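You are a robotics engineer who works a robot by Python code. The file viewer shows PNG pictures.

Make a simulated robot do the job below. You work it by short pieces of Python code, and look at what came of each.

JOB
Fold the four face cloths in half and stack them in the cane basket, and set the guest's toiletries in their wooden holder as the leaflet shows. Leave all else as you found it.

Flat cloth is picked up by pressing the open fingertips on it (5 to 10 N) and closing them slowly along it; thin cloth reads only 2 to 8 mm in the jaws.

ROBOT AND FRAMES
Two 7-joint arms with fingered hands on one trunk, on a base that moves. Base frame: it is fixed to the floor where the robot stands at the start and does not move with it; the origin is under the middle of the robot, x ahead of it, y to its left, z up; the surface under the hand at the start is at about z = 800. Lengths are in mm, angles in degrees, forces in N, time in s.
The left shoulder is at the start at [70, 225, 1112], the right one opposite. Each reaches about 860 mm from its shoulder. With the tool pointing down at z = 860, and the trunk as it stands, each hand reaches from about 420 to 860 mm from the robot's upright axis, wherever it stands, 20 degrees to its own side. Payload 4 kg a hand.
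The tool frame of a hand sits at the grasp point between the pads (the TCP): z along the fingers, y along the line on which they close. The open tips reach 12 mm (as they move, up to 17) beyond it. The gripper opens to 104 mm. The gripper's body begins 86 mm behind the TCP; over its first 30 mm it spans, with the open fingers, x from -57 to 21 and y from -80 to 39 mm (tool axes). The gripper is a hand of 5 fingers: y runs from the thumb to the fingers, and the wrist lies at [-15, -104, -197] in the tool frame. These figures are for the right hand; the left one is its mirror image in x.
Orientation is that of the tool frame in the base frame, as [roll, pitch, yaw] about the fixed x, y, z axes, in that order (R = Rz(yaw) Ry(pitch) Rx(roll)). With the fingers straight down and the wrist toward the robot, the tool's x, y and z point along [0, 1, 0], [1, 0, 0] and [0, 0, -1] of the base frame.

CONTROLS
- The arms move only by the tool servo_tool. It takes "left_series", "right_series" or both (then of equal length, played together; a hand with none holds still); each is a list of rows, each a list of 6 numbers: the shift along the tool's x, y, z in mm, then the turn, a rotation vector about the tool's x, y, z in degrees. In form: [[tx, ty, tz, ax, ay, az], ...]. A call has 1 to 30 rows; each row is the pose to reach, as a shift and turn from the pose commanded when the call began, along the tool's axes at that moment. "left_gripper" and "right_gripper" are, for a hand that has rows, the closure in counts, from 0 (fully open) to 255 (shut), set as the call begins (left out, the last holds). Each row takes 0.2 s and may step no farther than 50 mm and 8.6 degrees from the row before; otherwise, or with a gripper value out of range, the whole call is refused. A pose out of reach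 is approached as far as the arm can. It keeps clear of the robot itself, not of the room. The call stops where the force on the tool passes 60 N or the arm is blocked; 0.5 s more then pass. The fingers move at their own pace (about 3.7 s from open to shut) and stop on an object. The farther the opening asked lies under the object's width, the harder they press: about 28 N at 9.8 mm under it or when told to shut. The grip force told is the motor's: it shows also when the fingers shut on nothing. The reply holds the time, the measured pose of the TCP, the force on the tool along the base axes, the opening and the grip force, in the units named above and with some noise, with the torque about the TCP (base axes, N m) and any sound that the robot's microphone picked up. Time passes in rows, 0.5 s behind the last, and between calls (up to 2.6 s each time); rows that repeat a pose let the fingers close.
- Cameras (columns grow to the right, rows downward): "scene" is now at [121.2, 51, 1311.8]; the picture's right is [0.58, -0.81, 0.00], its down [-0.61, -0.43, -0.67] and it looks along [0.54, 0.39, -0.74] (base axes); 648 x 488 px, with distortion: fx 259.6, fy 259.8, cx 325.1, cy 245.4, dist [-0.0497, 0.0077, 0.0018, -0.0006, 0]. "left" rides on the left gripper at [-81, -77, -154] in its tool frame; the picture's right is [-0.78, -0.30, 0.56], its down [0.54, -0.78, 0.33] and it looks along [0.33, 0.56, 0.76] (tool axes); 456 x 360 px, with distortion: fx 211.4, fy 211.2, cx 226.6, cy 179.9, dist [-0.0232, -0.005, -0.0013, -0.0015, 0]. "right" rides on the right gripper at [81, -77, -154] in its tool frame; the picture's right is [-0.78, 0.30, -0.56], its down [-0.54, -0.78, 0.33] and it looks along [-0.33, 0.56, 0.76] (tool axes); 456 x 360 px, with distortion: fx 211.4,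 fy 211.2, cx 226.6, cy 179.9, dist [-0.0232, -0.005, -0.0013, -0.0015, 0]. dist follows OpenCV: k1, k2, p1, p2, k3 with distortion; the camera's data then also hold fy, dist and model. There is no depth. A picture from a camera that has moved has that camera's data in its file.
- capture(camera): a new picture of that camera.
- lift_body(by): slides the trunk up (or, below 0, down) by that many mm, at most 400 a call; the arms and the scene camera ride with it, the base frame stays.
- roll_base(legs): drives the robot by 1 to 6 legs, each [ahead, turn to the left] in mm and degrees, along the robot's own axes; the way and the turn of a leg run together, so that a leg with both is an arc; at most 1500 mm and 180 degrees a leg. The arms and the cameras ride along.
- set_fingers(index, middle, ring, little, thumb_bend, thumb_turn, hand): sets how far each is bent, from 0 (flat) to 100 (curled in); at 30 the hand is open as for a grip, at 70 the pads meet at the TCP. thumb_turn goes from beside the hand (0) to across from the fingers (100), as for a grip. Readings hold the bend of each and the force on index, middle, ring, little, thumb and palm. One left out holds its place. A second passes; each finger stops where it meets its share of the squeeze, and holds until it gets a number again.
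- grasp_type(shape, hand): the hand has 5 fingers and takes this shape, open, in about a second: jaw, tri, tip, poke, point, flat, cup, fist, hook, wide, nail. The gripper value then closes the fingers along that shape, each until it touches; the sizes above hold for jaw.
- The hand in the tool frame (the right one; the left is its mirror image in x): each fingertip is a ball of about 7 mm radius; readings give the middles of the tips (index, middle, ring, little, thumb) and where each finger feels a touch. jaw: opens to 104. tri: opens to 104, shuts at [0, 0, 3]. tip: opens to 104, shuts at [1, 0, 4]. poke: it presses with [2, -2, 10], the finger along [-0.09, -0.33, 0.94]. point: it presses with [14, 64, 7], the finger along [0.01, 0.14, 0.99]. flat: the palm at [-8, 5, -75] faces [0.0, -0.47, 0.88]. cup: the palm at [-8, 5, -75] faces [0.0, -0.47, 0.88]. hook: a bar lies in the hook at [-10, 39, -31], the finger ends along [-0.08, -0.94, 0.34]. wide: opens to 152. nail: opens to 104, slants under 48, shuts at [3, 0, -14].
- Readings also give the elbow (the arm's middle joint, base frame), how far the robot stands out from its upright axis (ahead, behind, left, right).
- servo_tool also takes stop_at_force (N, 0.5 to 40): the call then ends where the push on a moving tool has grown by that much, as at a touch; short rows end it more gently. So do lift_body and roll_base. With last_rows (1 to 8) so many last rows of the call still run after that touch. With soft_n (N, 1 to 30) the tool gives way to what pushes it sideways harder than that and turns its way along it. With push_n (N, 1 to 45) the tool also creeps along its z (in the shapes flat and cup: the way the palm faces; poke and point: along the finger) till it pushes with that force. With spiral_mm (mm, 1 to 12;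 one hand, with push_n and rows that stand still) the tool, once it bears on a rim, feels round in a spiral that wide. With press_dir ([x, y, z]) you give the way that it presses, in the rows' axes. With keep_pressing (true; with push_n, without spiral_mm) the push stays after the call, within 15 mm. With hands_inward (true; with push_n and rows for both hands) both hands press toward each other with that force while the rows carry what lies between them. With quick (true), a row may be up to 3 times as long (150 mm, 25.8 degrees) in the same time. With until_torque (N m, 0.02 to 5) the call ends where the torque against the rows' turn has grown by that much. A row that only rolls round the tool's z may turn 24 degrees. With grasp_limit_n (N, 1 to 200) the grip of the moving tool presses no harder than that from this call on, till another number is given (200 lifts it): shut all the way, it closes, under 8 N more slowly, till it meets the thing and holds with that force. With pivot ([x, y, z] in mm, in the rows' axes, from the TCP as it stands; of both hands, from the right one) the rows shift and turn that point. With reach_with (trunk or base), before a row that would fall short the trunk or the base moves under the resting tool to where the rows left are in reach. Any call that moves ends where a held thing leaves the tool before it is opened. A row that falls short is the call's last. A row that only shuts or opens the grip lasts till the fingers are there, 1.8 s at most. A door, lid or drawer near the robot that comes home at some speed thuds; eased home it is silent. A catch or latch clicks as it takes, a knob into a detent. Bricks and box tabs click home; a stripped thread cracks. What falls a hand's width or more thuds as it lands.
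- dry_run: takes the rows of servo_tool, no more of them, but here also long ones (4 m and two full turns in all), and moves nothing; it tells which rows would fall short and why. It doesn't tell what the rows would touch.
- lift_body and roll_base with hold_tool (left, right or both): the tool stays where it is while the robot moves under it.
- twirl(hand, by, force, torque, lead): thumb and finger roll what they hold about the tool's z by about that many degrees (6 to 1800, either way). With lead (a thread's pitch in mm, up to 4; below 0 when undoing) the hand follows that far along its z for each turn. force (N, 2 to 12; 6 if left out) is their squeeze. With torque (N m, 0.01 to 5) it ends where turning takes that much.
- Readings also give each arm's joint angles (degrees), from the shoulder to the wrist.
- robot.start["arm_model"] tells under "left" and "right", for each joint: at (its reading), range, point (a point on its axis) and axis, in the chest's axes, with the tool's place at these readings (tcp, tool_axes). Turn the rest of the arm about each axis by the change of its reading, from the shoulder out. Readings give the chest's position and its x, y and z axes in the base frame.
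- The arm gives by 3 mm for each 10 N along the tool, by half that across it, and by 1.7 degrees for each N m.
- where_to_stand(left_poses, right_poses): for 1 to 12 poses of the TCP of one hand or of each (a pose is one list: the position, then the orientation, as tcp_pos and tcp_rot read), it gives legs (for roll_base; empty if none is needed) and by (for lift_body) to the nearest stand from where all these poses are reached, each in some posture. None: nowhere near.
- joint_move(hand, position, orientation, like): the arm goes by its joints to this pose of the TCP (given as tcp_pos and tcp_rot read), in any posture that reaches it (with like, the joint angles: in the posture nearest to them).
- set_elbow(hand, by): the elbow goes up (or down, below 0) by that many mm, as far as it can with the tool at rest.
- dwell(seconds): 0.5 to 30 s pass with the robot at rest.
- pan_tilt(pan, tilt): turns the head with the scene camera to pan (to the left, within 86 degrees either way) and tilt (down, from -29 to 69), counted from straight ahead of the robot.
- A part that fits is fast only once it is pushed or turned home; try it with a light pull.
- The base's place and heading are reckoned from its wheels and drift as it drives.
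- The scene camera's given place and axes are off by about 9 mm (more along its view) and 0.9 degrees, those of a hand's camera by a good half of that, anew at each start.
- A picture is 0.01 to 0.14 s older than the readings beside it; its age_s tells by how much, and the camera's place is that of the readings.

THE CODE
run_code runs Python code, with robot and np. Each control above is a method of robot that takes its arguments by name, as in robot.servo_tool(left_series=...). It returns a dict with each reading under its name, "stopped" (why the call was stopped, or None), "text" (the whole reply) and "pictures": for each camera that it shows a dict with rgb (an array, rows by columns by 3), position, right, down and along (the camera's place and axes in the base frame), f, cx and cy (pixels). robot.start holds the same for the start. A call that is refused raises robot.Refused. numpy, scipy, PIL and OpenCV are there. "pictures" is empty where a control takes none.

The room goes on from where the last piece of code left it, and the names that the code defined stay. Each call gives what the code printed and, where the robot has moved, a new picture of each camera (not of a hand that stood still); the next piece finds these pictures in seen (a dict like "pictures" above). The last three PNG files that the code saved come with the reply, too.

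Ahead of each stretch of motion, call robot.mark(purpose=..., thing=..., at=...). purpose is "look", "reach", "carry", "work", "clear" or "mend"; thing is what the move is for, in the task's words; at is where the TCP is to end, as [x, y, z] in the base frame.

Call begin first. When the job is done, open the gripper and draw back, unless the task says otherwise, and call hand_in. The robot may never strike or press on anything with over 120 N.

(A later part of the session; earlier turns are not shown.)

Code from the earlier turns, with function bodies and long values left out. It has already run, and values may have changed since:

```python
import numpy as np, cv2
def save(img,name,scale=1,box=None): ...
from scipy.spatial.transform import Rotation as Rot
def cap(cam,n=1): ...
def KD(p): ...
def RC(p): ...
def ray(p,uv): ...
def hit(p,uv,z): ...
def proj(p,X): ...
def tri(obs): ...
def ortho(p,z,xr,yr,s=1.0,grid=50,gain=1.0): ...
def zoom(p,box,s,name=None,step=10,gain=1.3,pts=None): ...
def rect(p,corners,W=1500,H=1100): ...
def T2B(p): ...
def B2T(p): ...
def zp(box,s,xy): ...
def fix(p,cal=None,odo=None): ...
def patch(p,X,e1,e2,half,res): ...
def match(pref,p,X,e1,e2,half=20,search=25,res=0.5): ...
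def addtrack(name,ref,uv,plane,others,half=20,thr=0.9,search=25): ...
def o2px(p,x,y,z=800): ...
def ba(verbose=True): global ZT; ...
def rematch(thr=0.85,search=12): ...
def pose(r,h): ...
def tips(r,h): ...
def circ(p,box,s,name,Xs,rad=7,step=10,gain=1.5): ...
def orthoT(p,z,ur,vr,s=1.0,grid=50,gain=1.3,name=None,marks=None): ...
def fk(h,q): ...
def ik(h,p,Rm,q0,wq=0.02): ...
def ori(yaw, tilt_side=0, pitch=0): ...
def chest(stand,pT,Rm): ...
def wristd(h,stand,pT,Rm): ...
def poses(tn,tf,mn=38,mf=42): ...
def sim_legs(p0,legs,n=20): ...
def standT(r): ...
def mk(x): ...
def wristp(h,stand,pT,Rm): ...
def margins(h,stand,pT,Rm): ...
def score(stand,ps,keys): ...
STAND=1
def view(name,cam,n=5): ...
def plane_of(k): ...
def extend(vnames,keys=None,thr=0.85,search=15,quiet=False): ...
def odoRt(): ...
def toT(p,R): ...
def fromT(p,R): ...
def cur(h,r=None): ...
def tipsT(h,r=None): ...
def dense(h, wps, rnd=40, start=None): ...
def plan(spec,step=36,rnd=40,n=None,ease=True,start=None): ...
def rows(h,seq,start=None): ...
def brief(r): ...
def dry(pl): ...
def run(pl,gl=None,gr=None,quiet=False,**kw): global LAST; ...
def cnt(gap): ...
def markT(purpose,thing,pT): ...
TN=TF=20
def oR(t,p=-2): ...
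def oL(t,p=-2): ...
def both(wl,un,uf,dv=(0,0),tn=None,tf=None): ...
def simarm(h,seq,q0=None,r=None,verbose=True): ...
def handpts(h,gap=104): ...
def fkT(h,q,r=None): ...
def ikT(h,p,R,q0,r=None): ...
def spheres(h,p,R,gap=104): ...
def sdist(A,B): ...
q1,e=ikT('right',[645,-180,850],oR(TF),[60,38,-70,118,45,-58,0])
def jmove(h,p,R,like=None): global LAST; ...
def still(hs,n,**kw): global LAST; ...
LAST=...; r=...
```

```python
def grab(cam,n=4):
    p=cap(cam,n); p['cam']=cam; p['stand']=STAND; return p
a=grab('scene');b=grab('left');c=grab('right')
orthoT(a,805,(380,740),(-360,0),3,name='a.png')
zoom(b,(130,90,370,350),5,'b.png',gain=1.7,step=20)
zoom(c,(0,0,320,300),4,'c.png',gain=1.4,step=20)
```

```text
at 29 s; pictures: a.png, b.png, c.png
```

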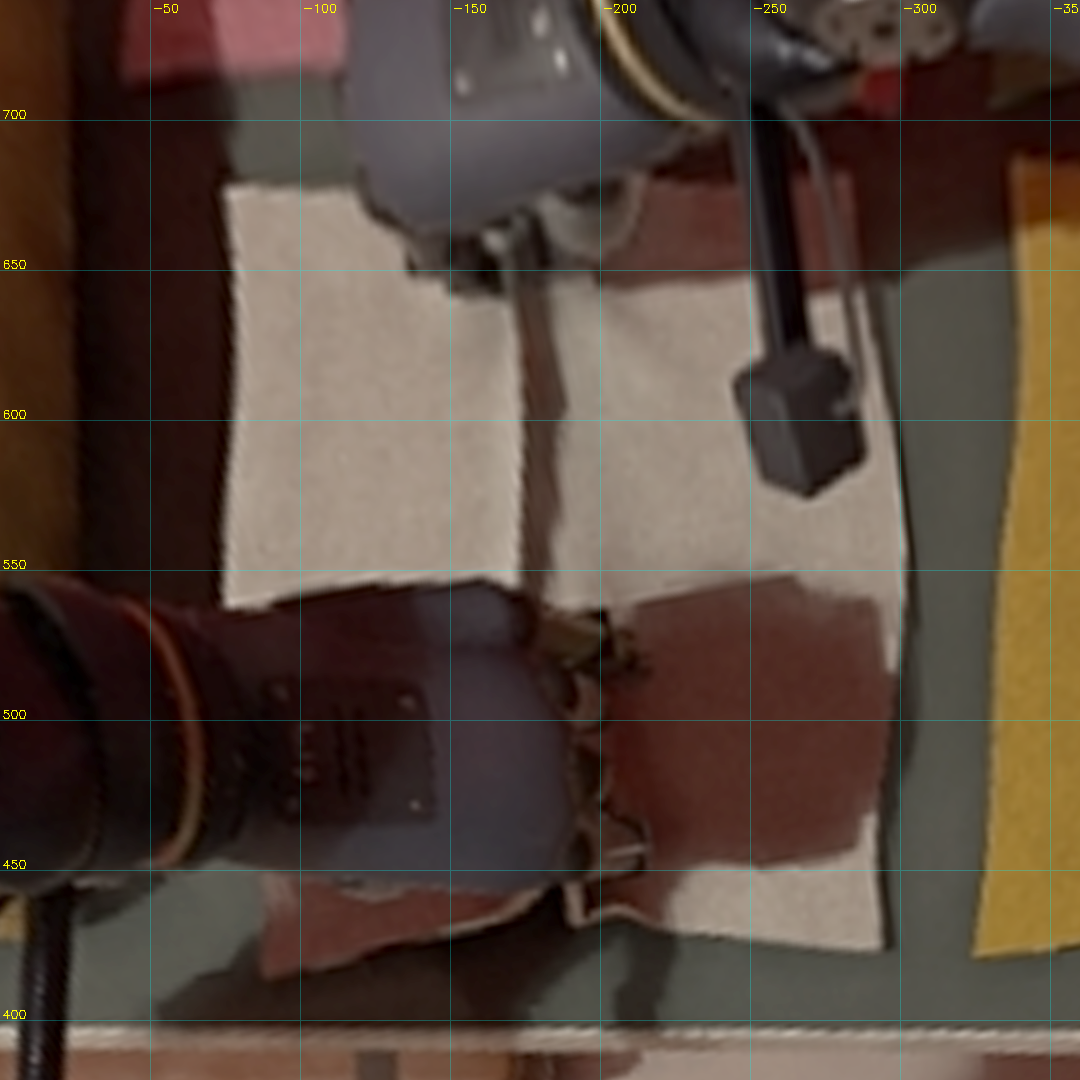

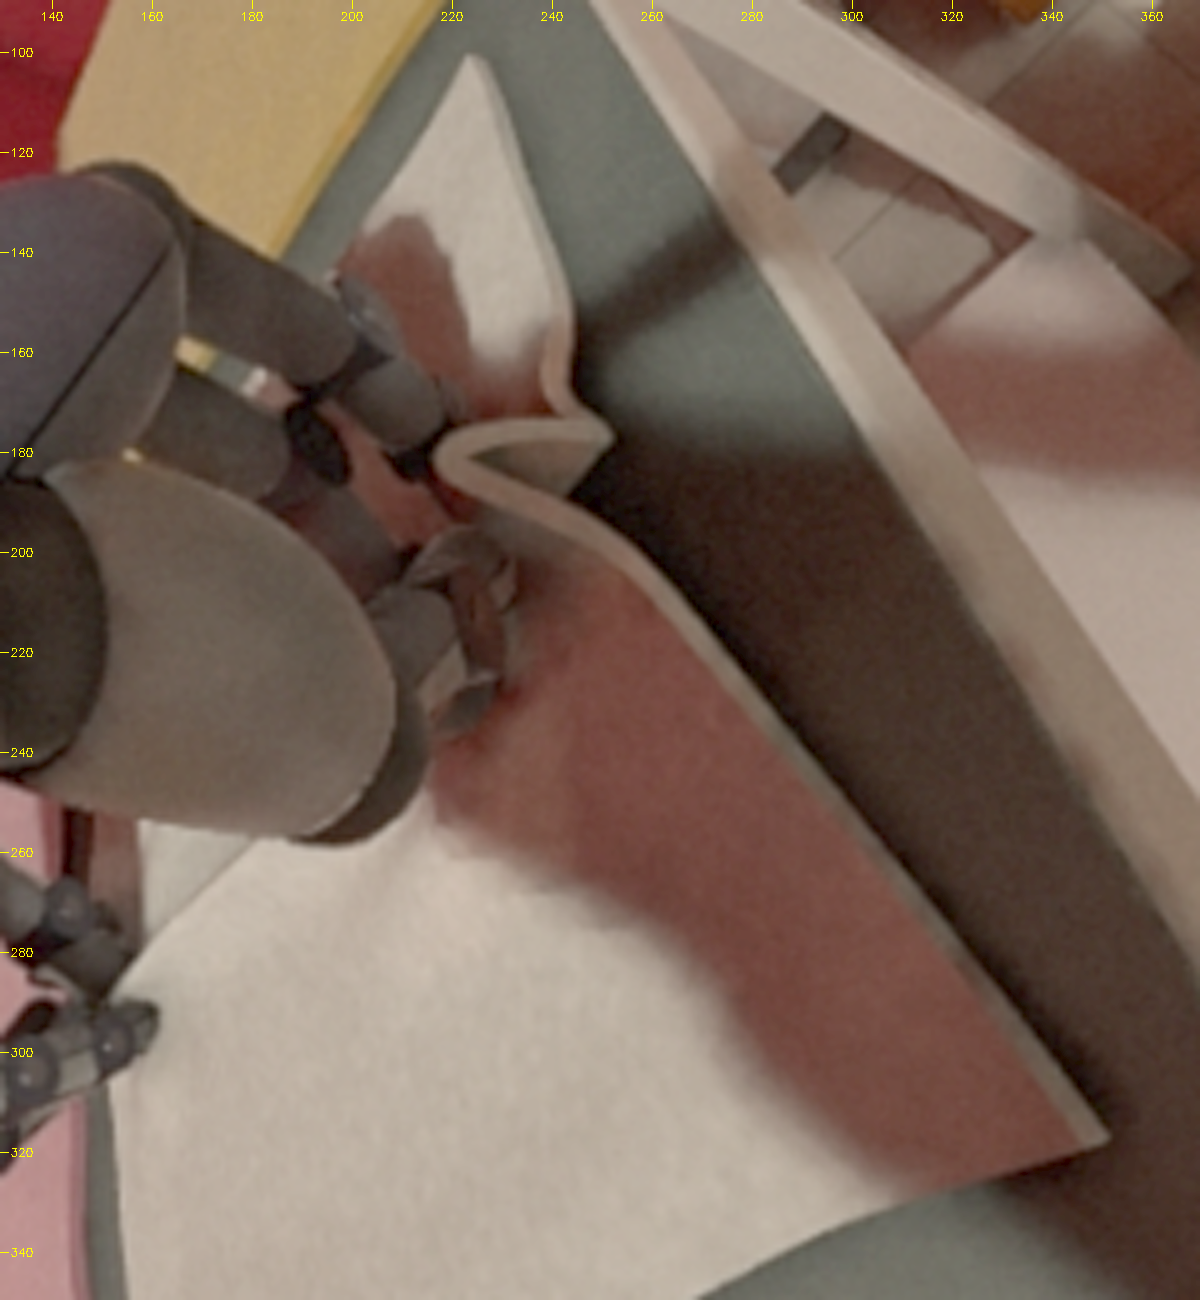

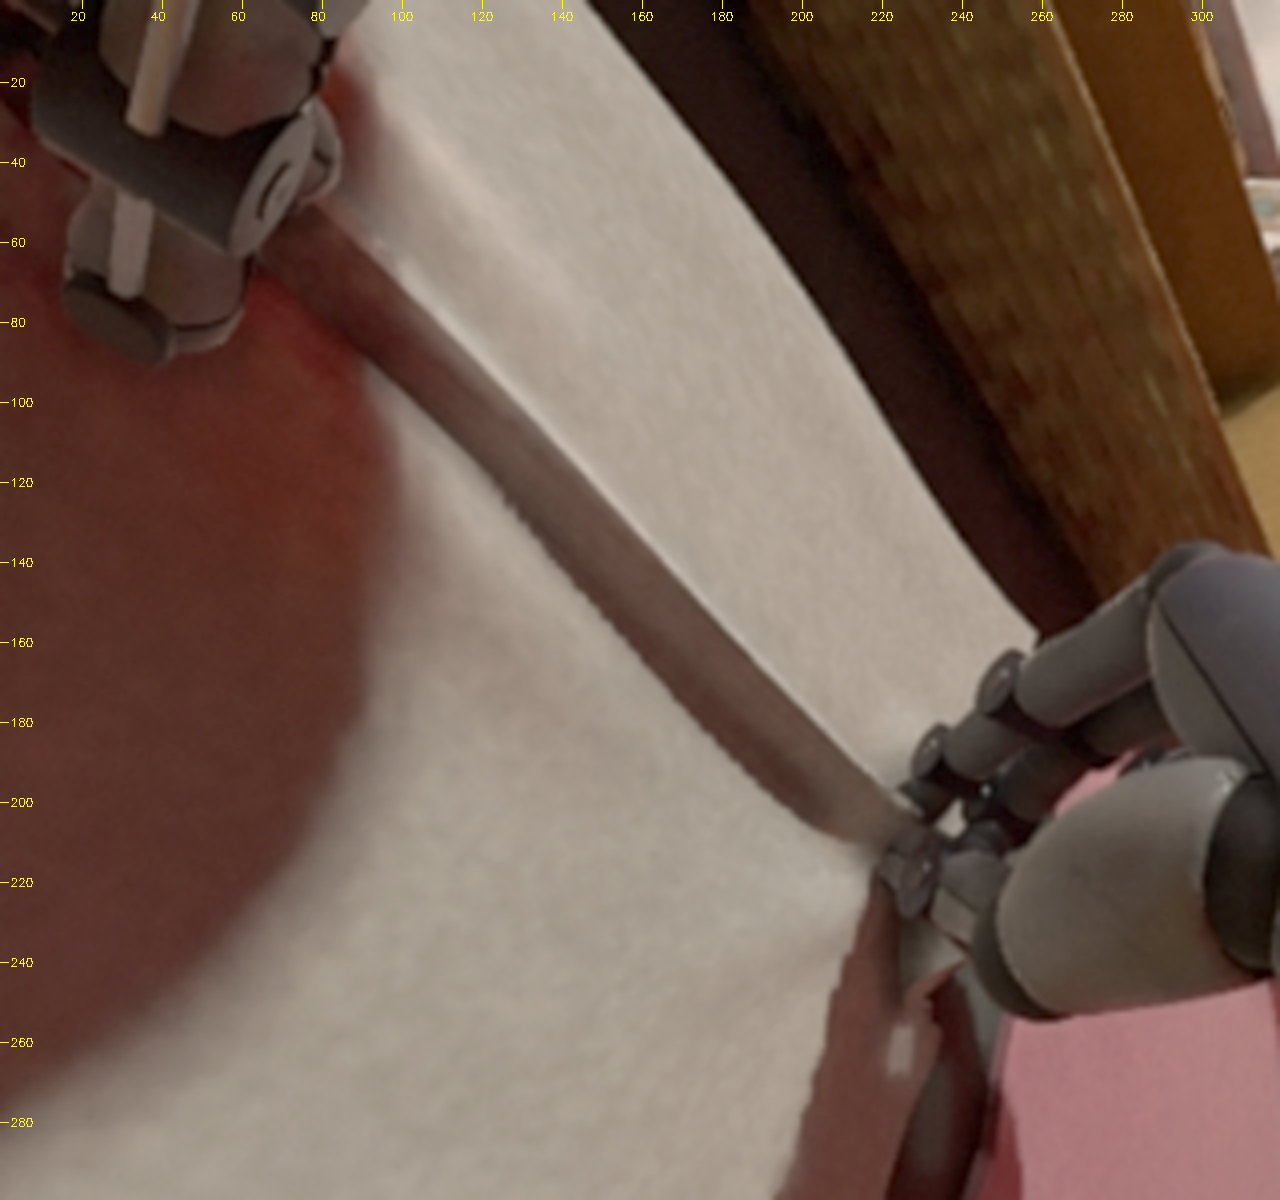

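```python
markT("work","white face cloth",[665,-130,985])
pl=plan({'left':[([463,-174,900],oL(TN)),([480,-124,985],None)],'right':[([648,-180,900],oR(TF)),([665,-132,985],None)]},step=22)
r=run(pl)
for h in ('left','right'): print(tipsT(h).round(1))
a=grab('scene');b=grab('left');c=grab('right')
zoom(a,(130,100,450,380),4,'a.png',gain=1.5,step=20)
zoom(b,(0,0,456,360),3,'b.png',gain=1.7,step=20)
zoom(c,(0,0,456,360),3,'c.png',gain=1.4,step=20)
```

```text
t=31.3 stopped=None
 left: T[ 481.1 -123.9  981.9] z[ 0.34 -0.03 -0.94] y[-0.02 -1.    0.02] F[1.2, 0.3, -0.1] gap 8.7 grip 28.2 ff[0.1, 0.0, 0.1, 0.0, 0.0, 0.0] q[ 58  29 -40 124  91 -90 -41]
 right: T[ 666.7 -131.5  981.3] z[ 0.34  0.03 -0.94] y[-0.01  1.    0.02] F[-0.4, -0.8, -1.3] gap 2.0 grip 28.2 ff[0.0, 0.0, 0.1, 0.0, 0.1, 0.0] q[ 76  35 -61 109  65 -75  -3] chest z 1111.2 ["left joints allow a turn about the tool's z of: [170.0, -50.0]", "right joints allow a turn about the tool's z of: [80.0, -170.0]"]
[[ 475.8 -143.7  978.1]
 [ 491.  -115.1  984.8]
 [ 506.1 -124.3  991.5]
 [ 516.2 -160.4 1007.9]
 [ 475.9 -129.4  985.5]]
[[ 662.3 -118.6  975.4]
 [ 677.5 -126.1  981.1]
 [ 692.5 -130.3  989.8]
 [ 702.1 -127.2 1006.8]
 [ 662.7 -132.7  980. ]]
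at 33 s; pictures: scene, right, left, a.png, b.png, c.png
```

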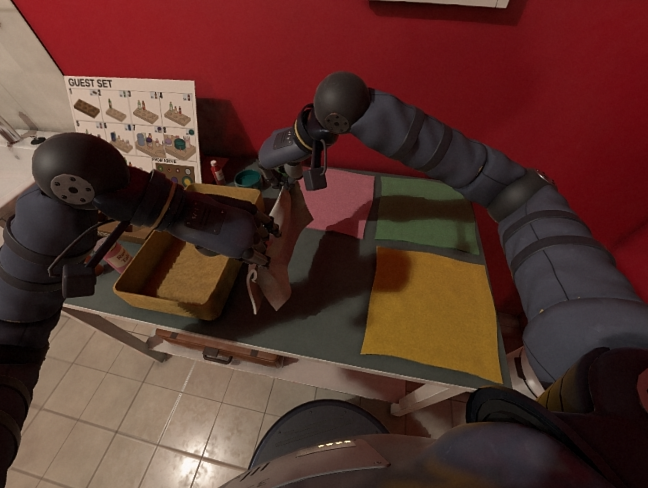

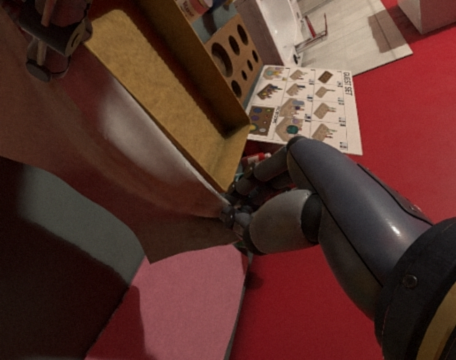

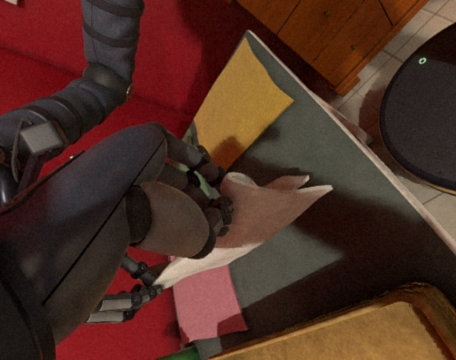

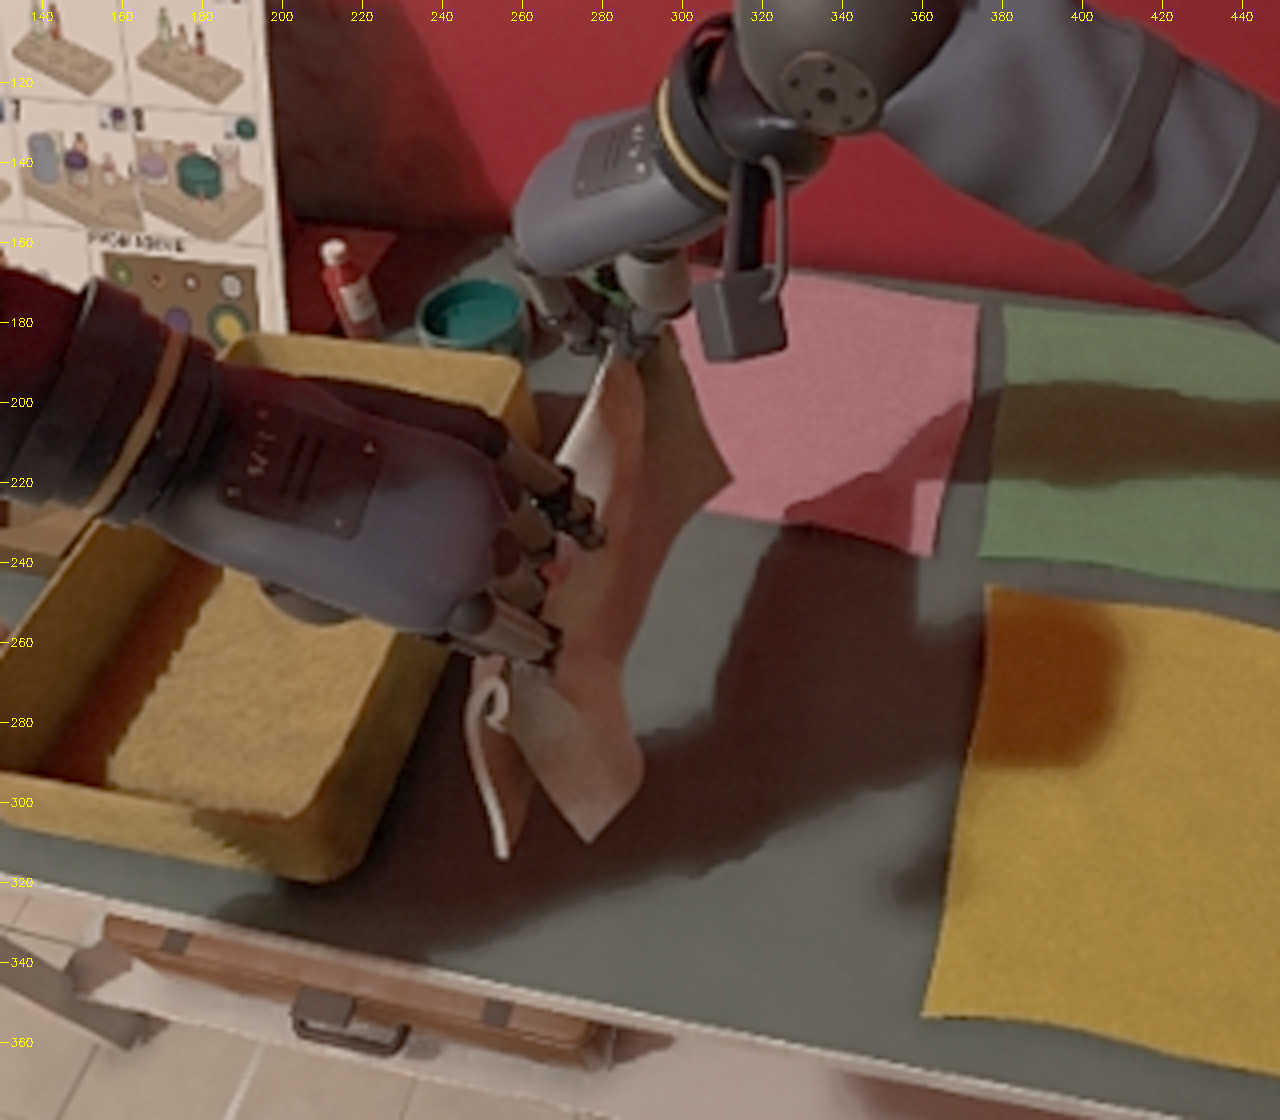

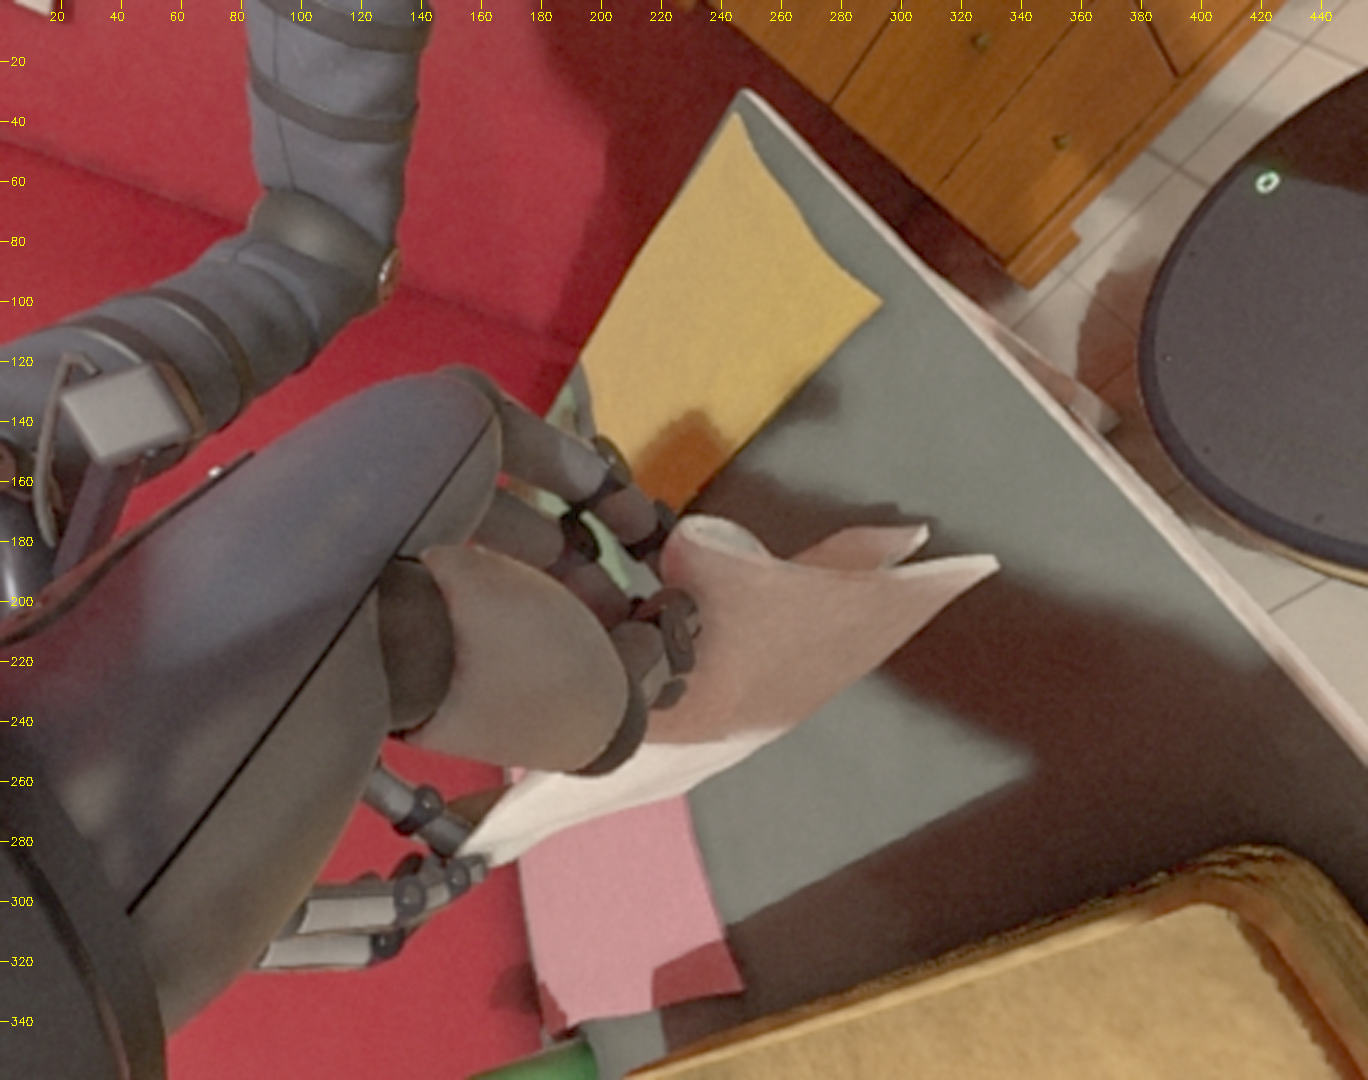

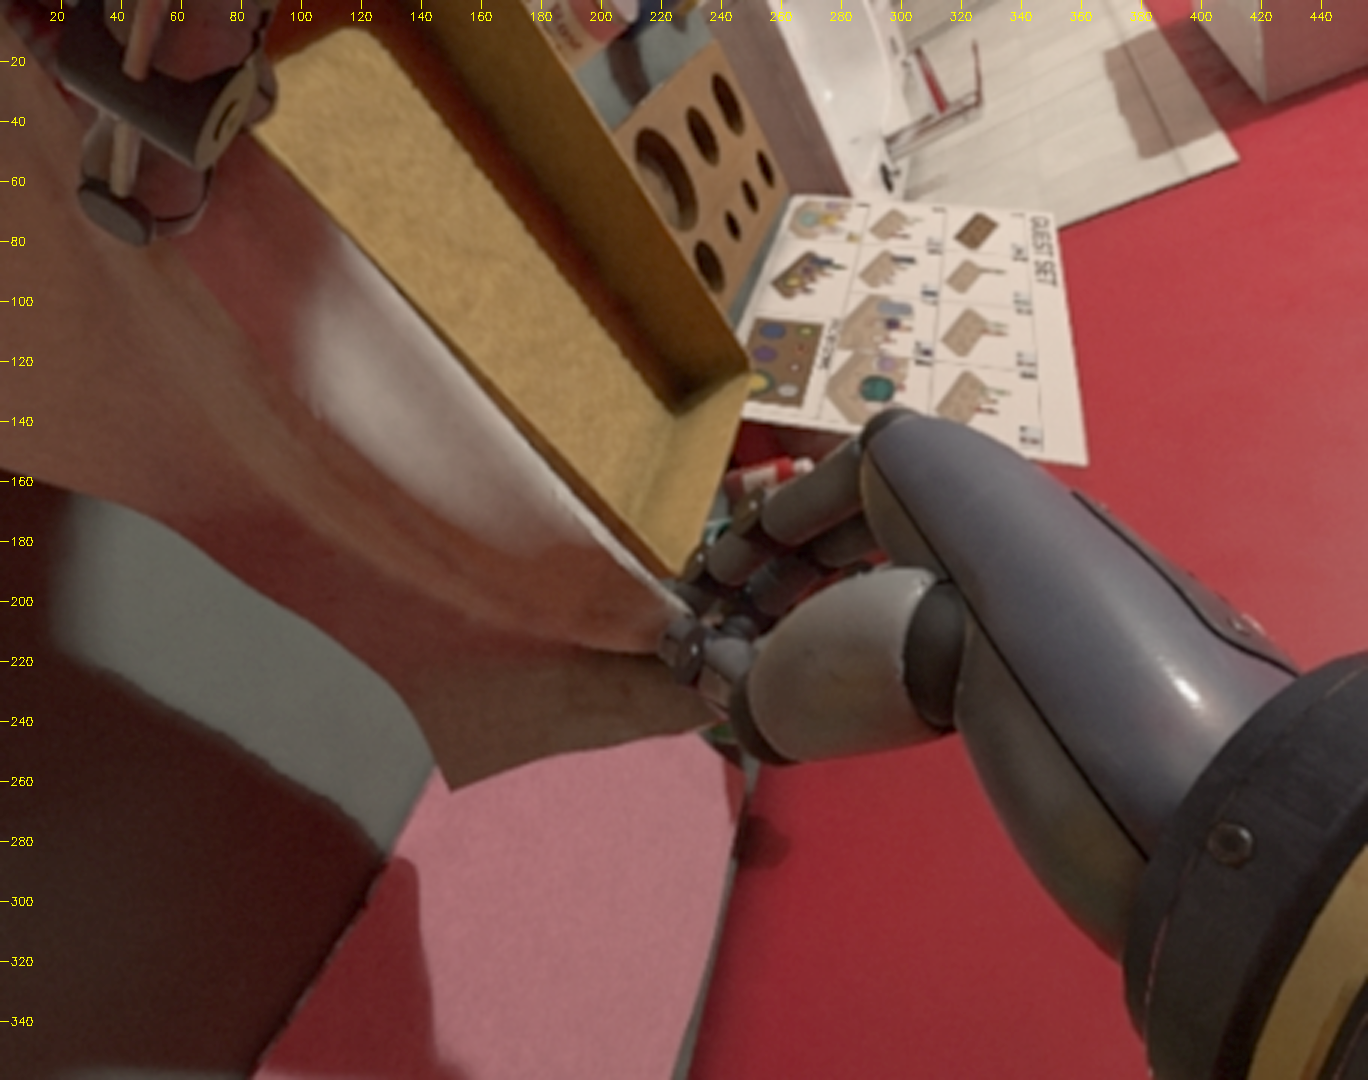

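```python
def triT(o):
    X,e=tri([(fix(p),uv) for p,uv in o]); return B2T(X).round(1),e
print(triT([(a,(255.3,313.5)),(b,(332,188.5))]),triT([(a,(276.8,309.3)),(b,(308.5,175))]),triT([(a,(312.5,219.3)),(c,(150,263))]),triT([(a,(252,269)),(b,(232,172))]),sep='\n')
```

```text
(array([ 431.8, -128.2,  880. ]), [array([-0.1,  0.3]), array([-0.5,  0.2])])
(array([ 448.9, -161.2,  871.2]), [array([-0.2,  1. ]), array([-1.4,  0.8])])
(array([ 685.9, -176.4,  868.7]), [array([-0.1,  0. ]), array([-0. ,  0.1])])
(array([ 452.9, -141.3,  992.9]), [array([-0. ,  2.2]), array([-3.5,  2.4])])
at 33 s; pictures: none, as the robot has not moved
```

```python
markT("carry","white face cloth",[690,113,836])
W=[(-90,1003),(8,1003),(14,928),(52,905),(87,873),(113,836)]
pl=plan({'left':[([504 if i else 492,v+7,z],oL(TN)) for i,(v,z) in enumerate(W)],'right':[([690 if i else 678,v-3,z],oR(TF)) for i,(v,z) in enumerate(W)]},step=16,rnd=25)
dry(pl)
r=run(pl)
a=grab('scene');b=grab('left');c=grab('right')
zoom(a,(60,140,320,340),5,'a.png',gain=1.5,step=20)
zoom(b,(0,0,456,360),3,'b.png',gain=1.7,step=20)
zoom(c,(0,0,456,360),3,'c.png',gain=1.4,step=20)
```

```text
dry 24 every row is in reach
left fingertips at the last pose, as now bent (base frame): [[472.0, 182.0, 831.0], [482.0, 213.0, 839.0], [499.0, 207.0, 845.0], [515.0, 173.0, 862.0], [470.0, 197.0, 839.0]]
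right fingertips at the last pose, as now bent (base frame): [[654.0, 238.0, 830.0], [670.0, 232.0, 837.0], [685.0, 231.0, 845.0], [696.0, 235.0, 862.0], [657.0, 224.0, 835.0]]
t=38.7 stopped=None
 left: T[503.  119.4 835.5] z[ 0.34 -0.03 -0.94] y[-0.01 -1.    0.03] F[0.2, -0.5, 0.6] gap 8.7 grip 28.0 ff[0.0, 0.0, 0.1, 0.0, 0.0, 0.1] q[ 40  46 -30  92  97 -90 -94]
 right: T[690.1 110.6 835.9] z[ 0.34  0.03 -0.94] y[-0.01  1.    0.03] F[-1.0, -1.4, -0.7] gap 2.0 grip 27.3 ff[0.0, 0.0, 0.1, 0.1, 0.0, 0.0] q[ 77  -6 -82  48  62 -46 -12] chest z 1111.3 ["left joints allow a turn about the tool's z of: [110.0, -190.0]", "right joints allow a turn about the tool's z of: [70.0, -20.0]"]
at 39 s; pictures: scene, right, left, a.png, b.png, c.png
```

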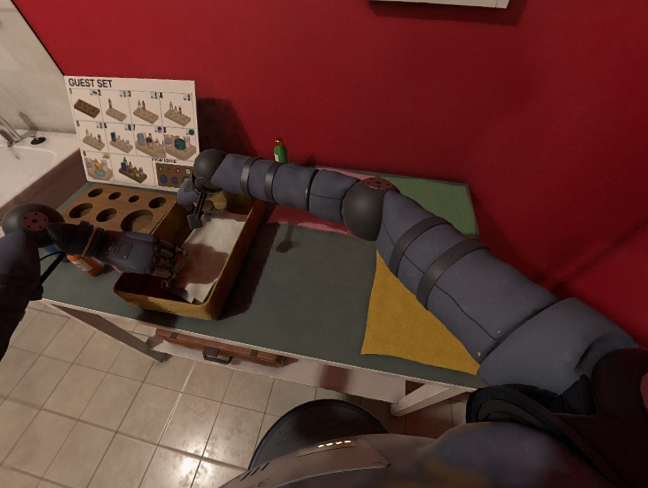

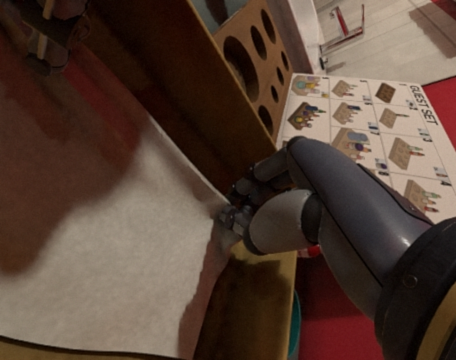

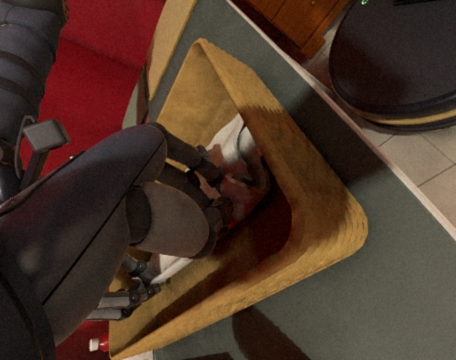

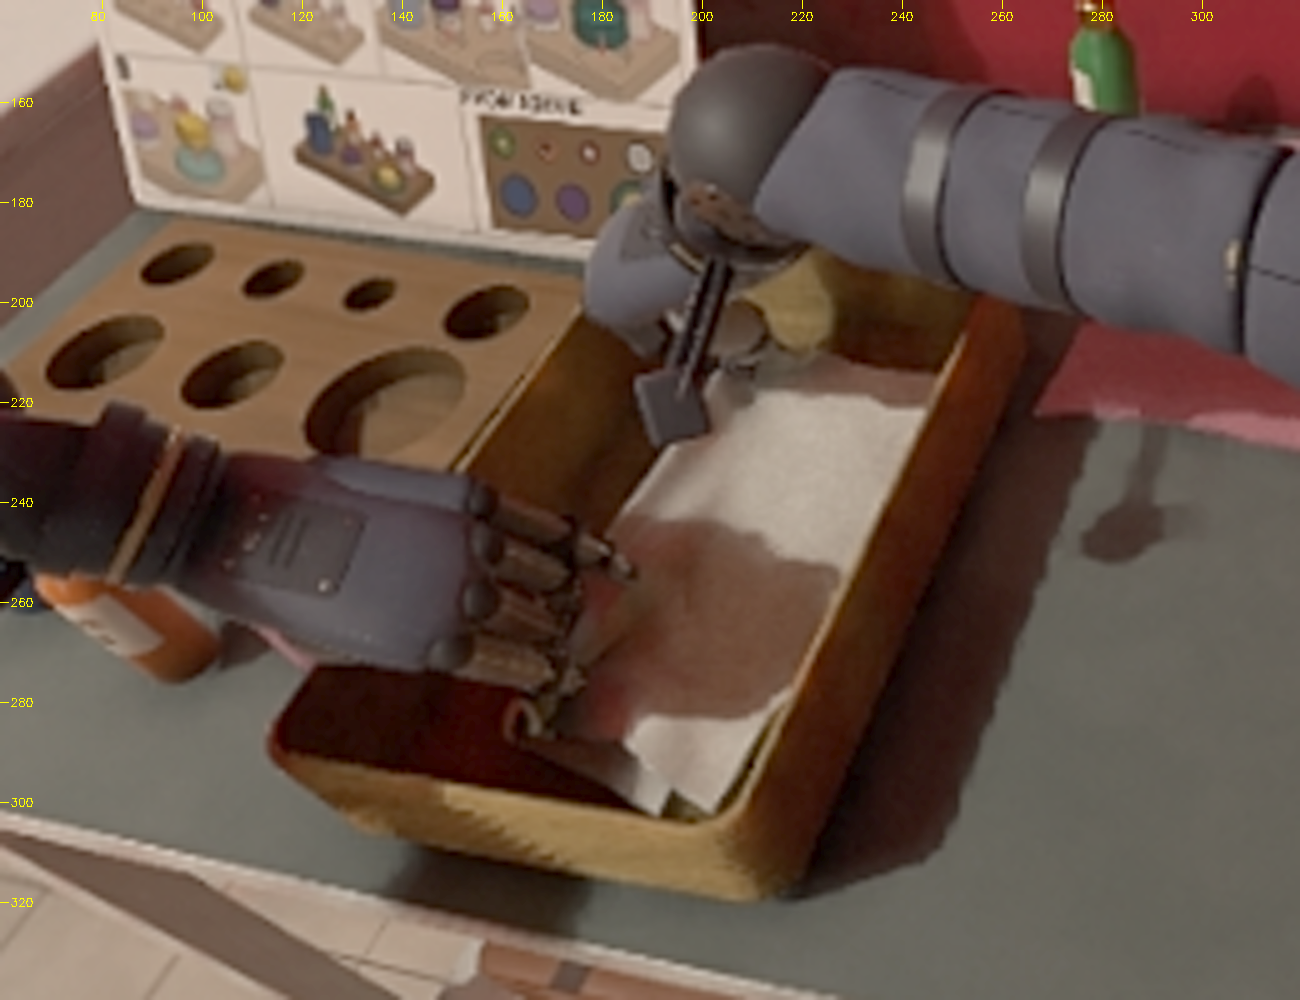

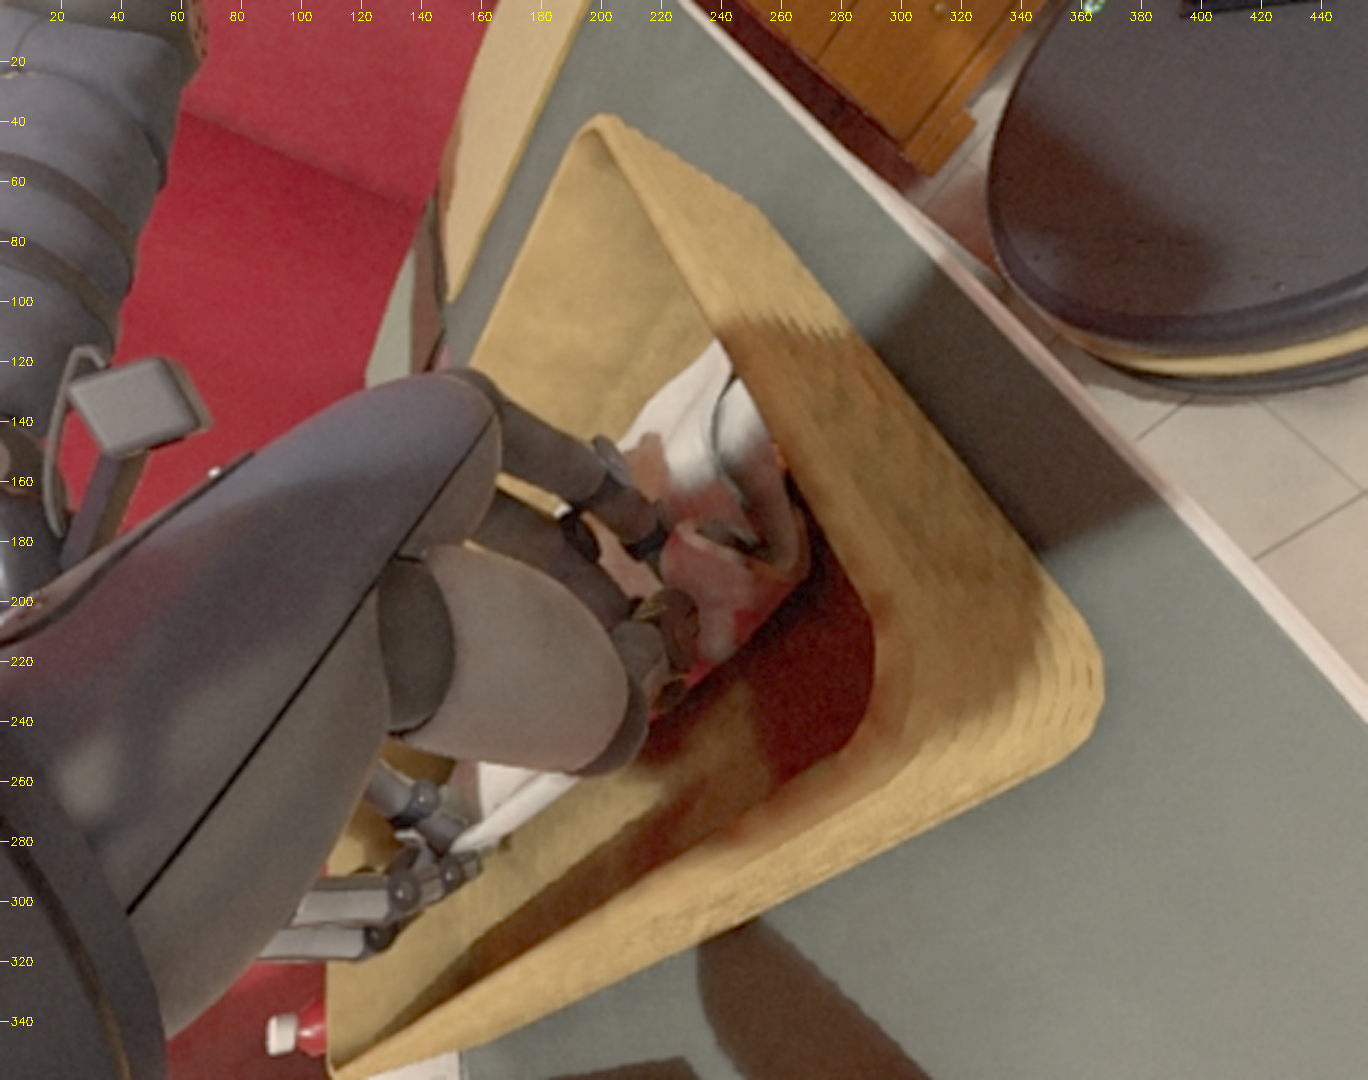

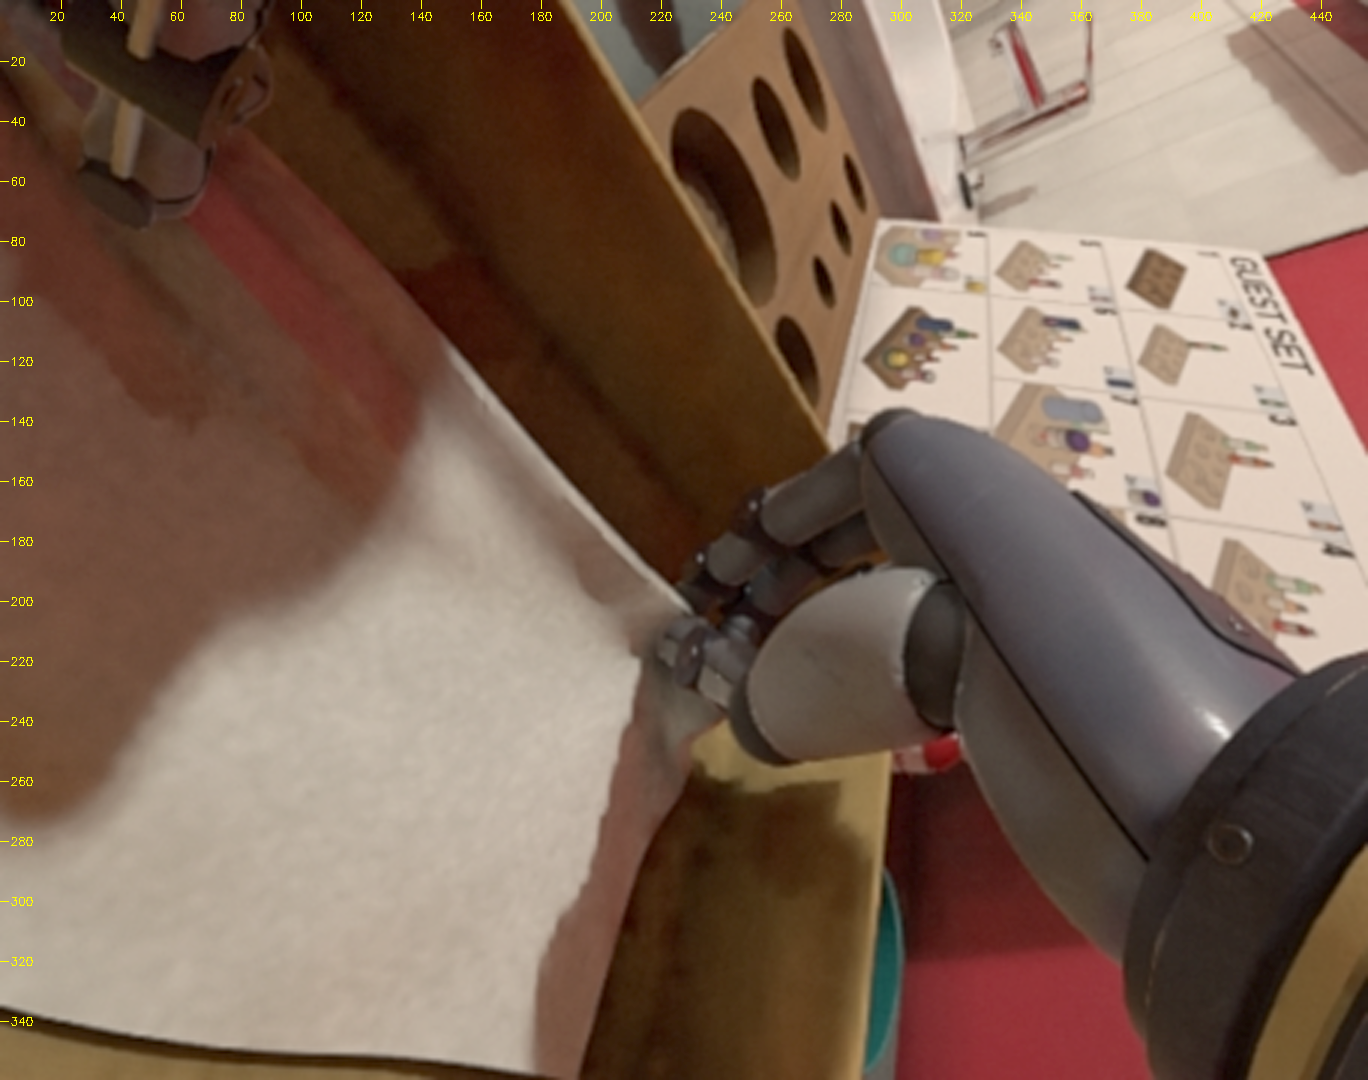

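```python
markT("clear","white face cloth",[690,105,905])
pl={'left':[(np.array([504,120,z]),oL(TN)) for z in (836,836,836,836,838,846,862)],'right':[(np.array([690,110,z]),oR(TF)) for z in (836,836,836,836,838,846,862)]}
run(pl,gl=cnt(38),gr=cnt(38))
markT("reach","yellow face cloth",[647,-467,822])
pl=plan({'left':[([504,105,925],None),([462,-400,925],None),([461,-457,840],oL(TN))],'right':[([690,95,925],None),([648,-410,925],None),([647,-467,840],oR(TF))]},step=42,rnd=50)
dry(pl)
```

```text
t=40.6 stopped=None
 left: T[503.7 120.7 861.7] z[ 0.35 -0.04 -0.94] y[-0.01 -1.    0.04] F[0.5, 0.3, -0.5] gap 37.7 grip 0.0 ff[0.1, 0.1, 0.0, 0.0, 0.0, 0.1] q[ 42  46 -29  92  98 -92 -92]
 right: T[691.1 110.1 862.8] z[ 0.34  0.03 -0.94] y[-0.01  1.    0.03] F[-0.5, -0.4, -0.7] gap 37.4 grip 0.1 ff[0.1, 0.0, 0.1, 0.0, 0.0, 0.0] q[ 81  -5 -85  50  66 -47 -11] chest z 1111.1 ["left joints allow a turn about the tool's z of: [110.0, -190.0]", "right joints allow a turn about the tool's z of: [70.0, -30.0]"]
dry 18 every row is in reach
left fingertips at the last pose, as now bent (base frame): [[530.0, -400.0, 836.0], [545.0, -397.0, 842.0], [560.0, -394.0, 852.0], [570.0, -395.0, 868.0], [526.0, -346.0, 837.0]]
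right fingertips at the last pose, as now bent (base frame): [[707.0, -326.0, 833.0], [723.0, -323.0, 839.0], [737.0, -320.0, 848.0], [746.0, -317.0, 865.0], [722.0, -377.0, 834.0]]
at 41 s; pictures: scene, right, left
```

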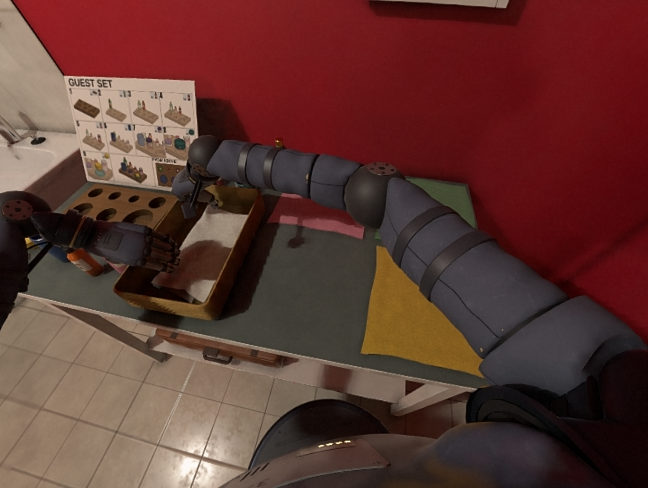

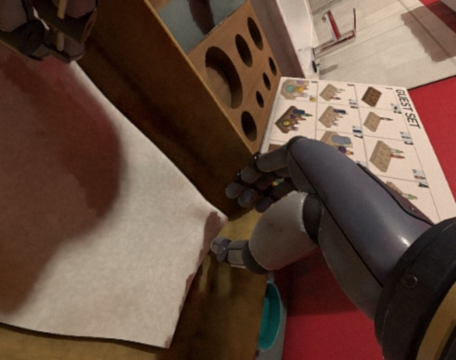

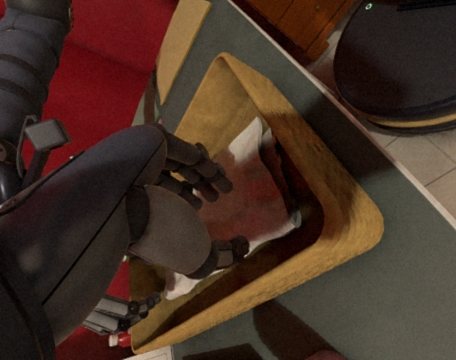

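```python
pl=plan({'left':[([504,105,925],None),([462,-400,925],None),([461,-457,850],oL(TN)),([461,-457,822],None)],'right':[([690,95,925],None),([648,-410,925],None),([647,-467,850],oR(TF)),([647,-467,822],None)]},step=42,rnd=50)
r=run(pl,gl=cnt(62),gr=cnt(62))
def elb(): print('elbows',[toT(np.array(LAST[h+'_elbow']),np.eye(3))[0].round() for h in('left','right')])
elb()
for h in ('left','right'): print(tipsT(h).round(1))
a=grab('scene')
orthoT(a,812,(400,800),(-60,240),3,name='a.png',gain=1.5)
```

```text
t=45.5 stopped=None
 left: T[ 459.9 -457.6  823.1] z[ 0.34 -0.03 -0.94] y[-0.01 -1.    0.03] F[1.3, 0.0, 1.4] gap 62.1 grip 0.1 ff[0.0, 0.0, 0.0, 0.0, 0.0, 0.0] q[ 59 -12 -91 107  45 -63  -5]
 right: T[ 647.4 -466.7  820.3] z[ 0.35  0.03 -0.94] y[-0.01  1.    0.03] F[-0.8, 0.0, 0.1] gap 60.0 grip 0.1 ff[0.0, 0.1, 0.1, 0.0, 0.0, 0.0] q[ 70 100 -94 127  96 -27 -55] chest z 1112.1 ["left joints allow a turn about the tool's z of: [40.0, -20.0]", "right joints allow a turn about the tool's z of: [10.0, -200.0]"]
elbows [array([390., -42., 949.]), array([ 412., -801., 1123.])]
[[ 455.3 -496.6  818.7]
 [ 471.4 -495.6  823.9]
 [ 485.7 -495.6  834.9]
 [ 495.  -494.8  848.6]
 [ 461.1 -419.1  818.9]]
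[[ 642.6 -428.1  815.7]
 [ 658.5 -427.9  821.7]
 [ 672.6 -427.7  831.3]
 [ 683.2 -426.4  848.1]
 [ 648.5 -505.3  816.7]]
at 46 s; pictures: scene, right, left, a.png
```

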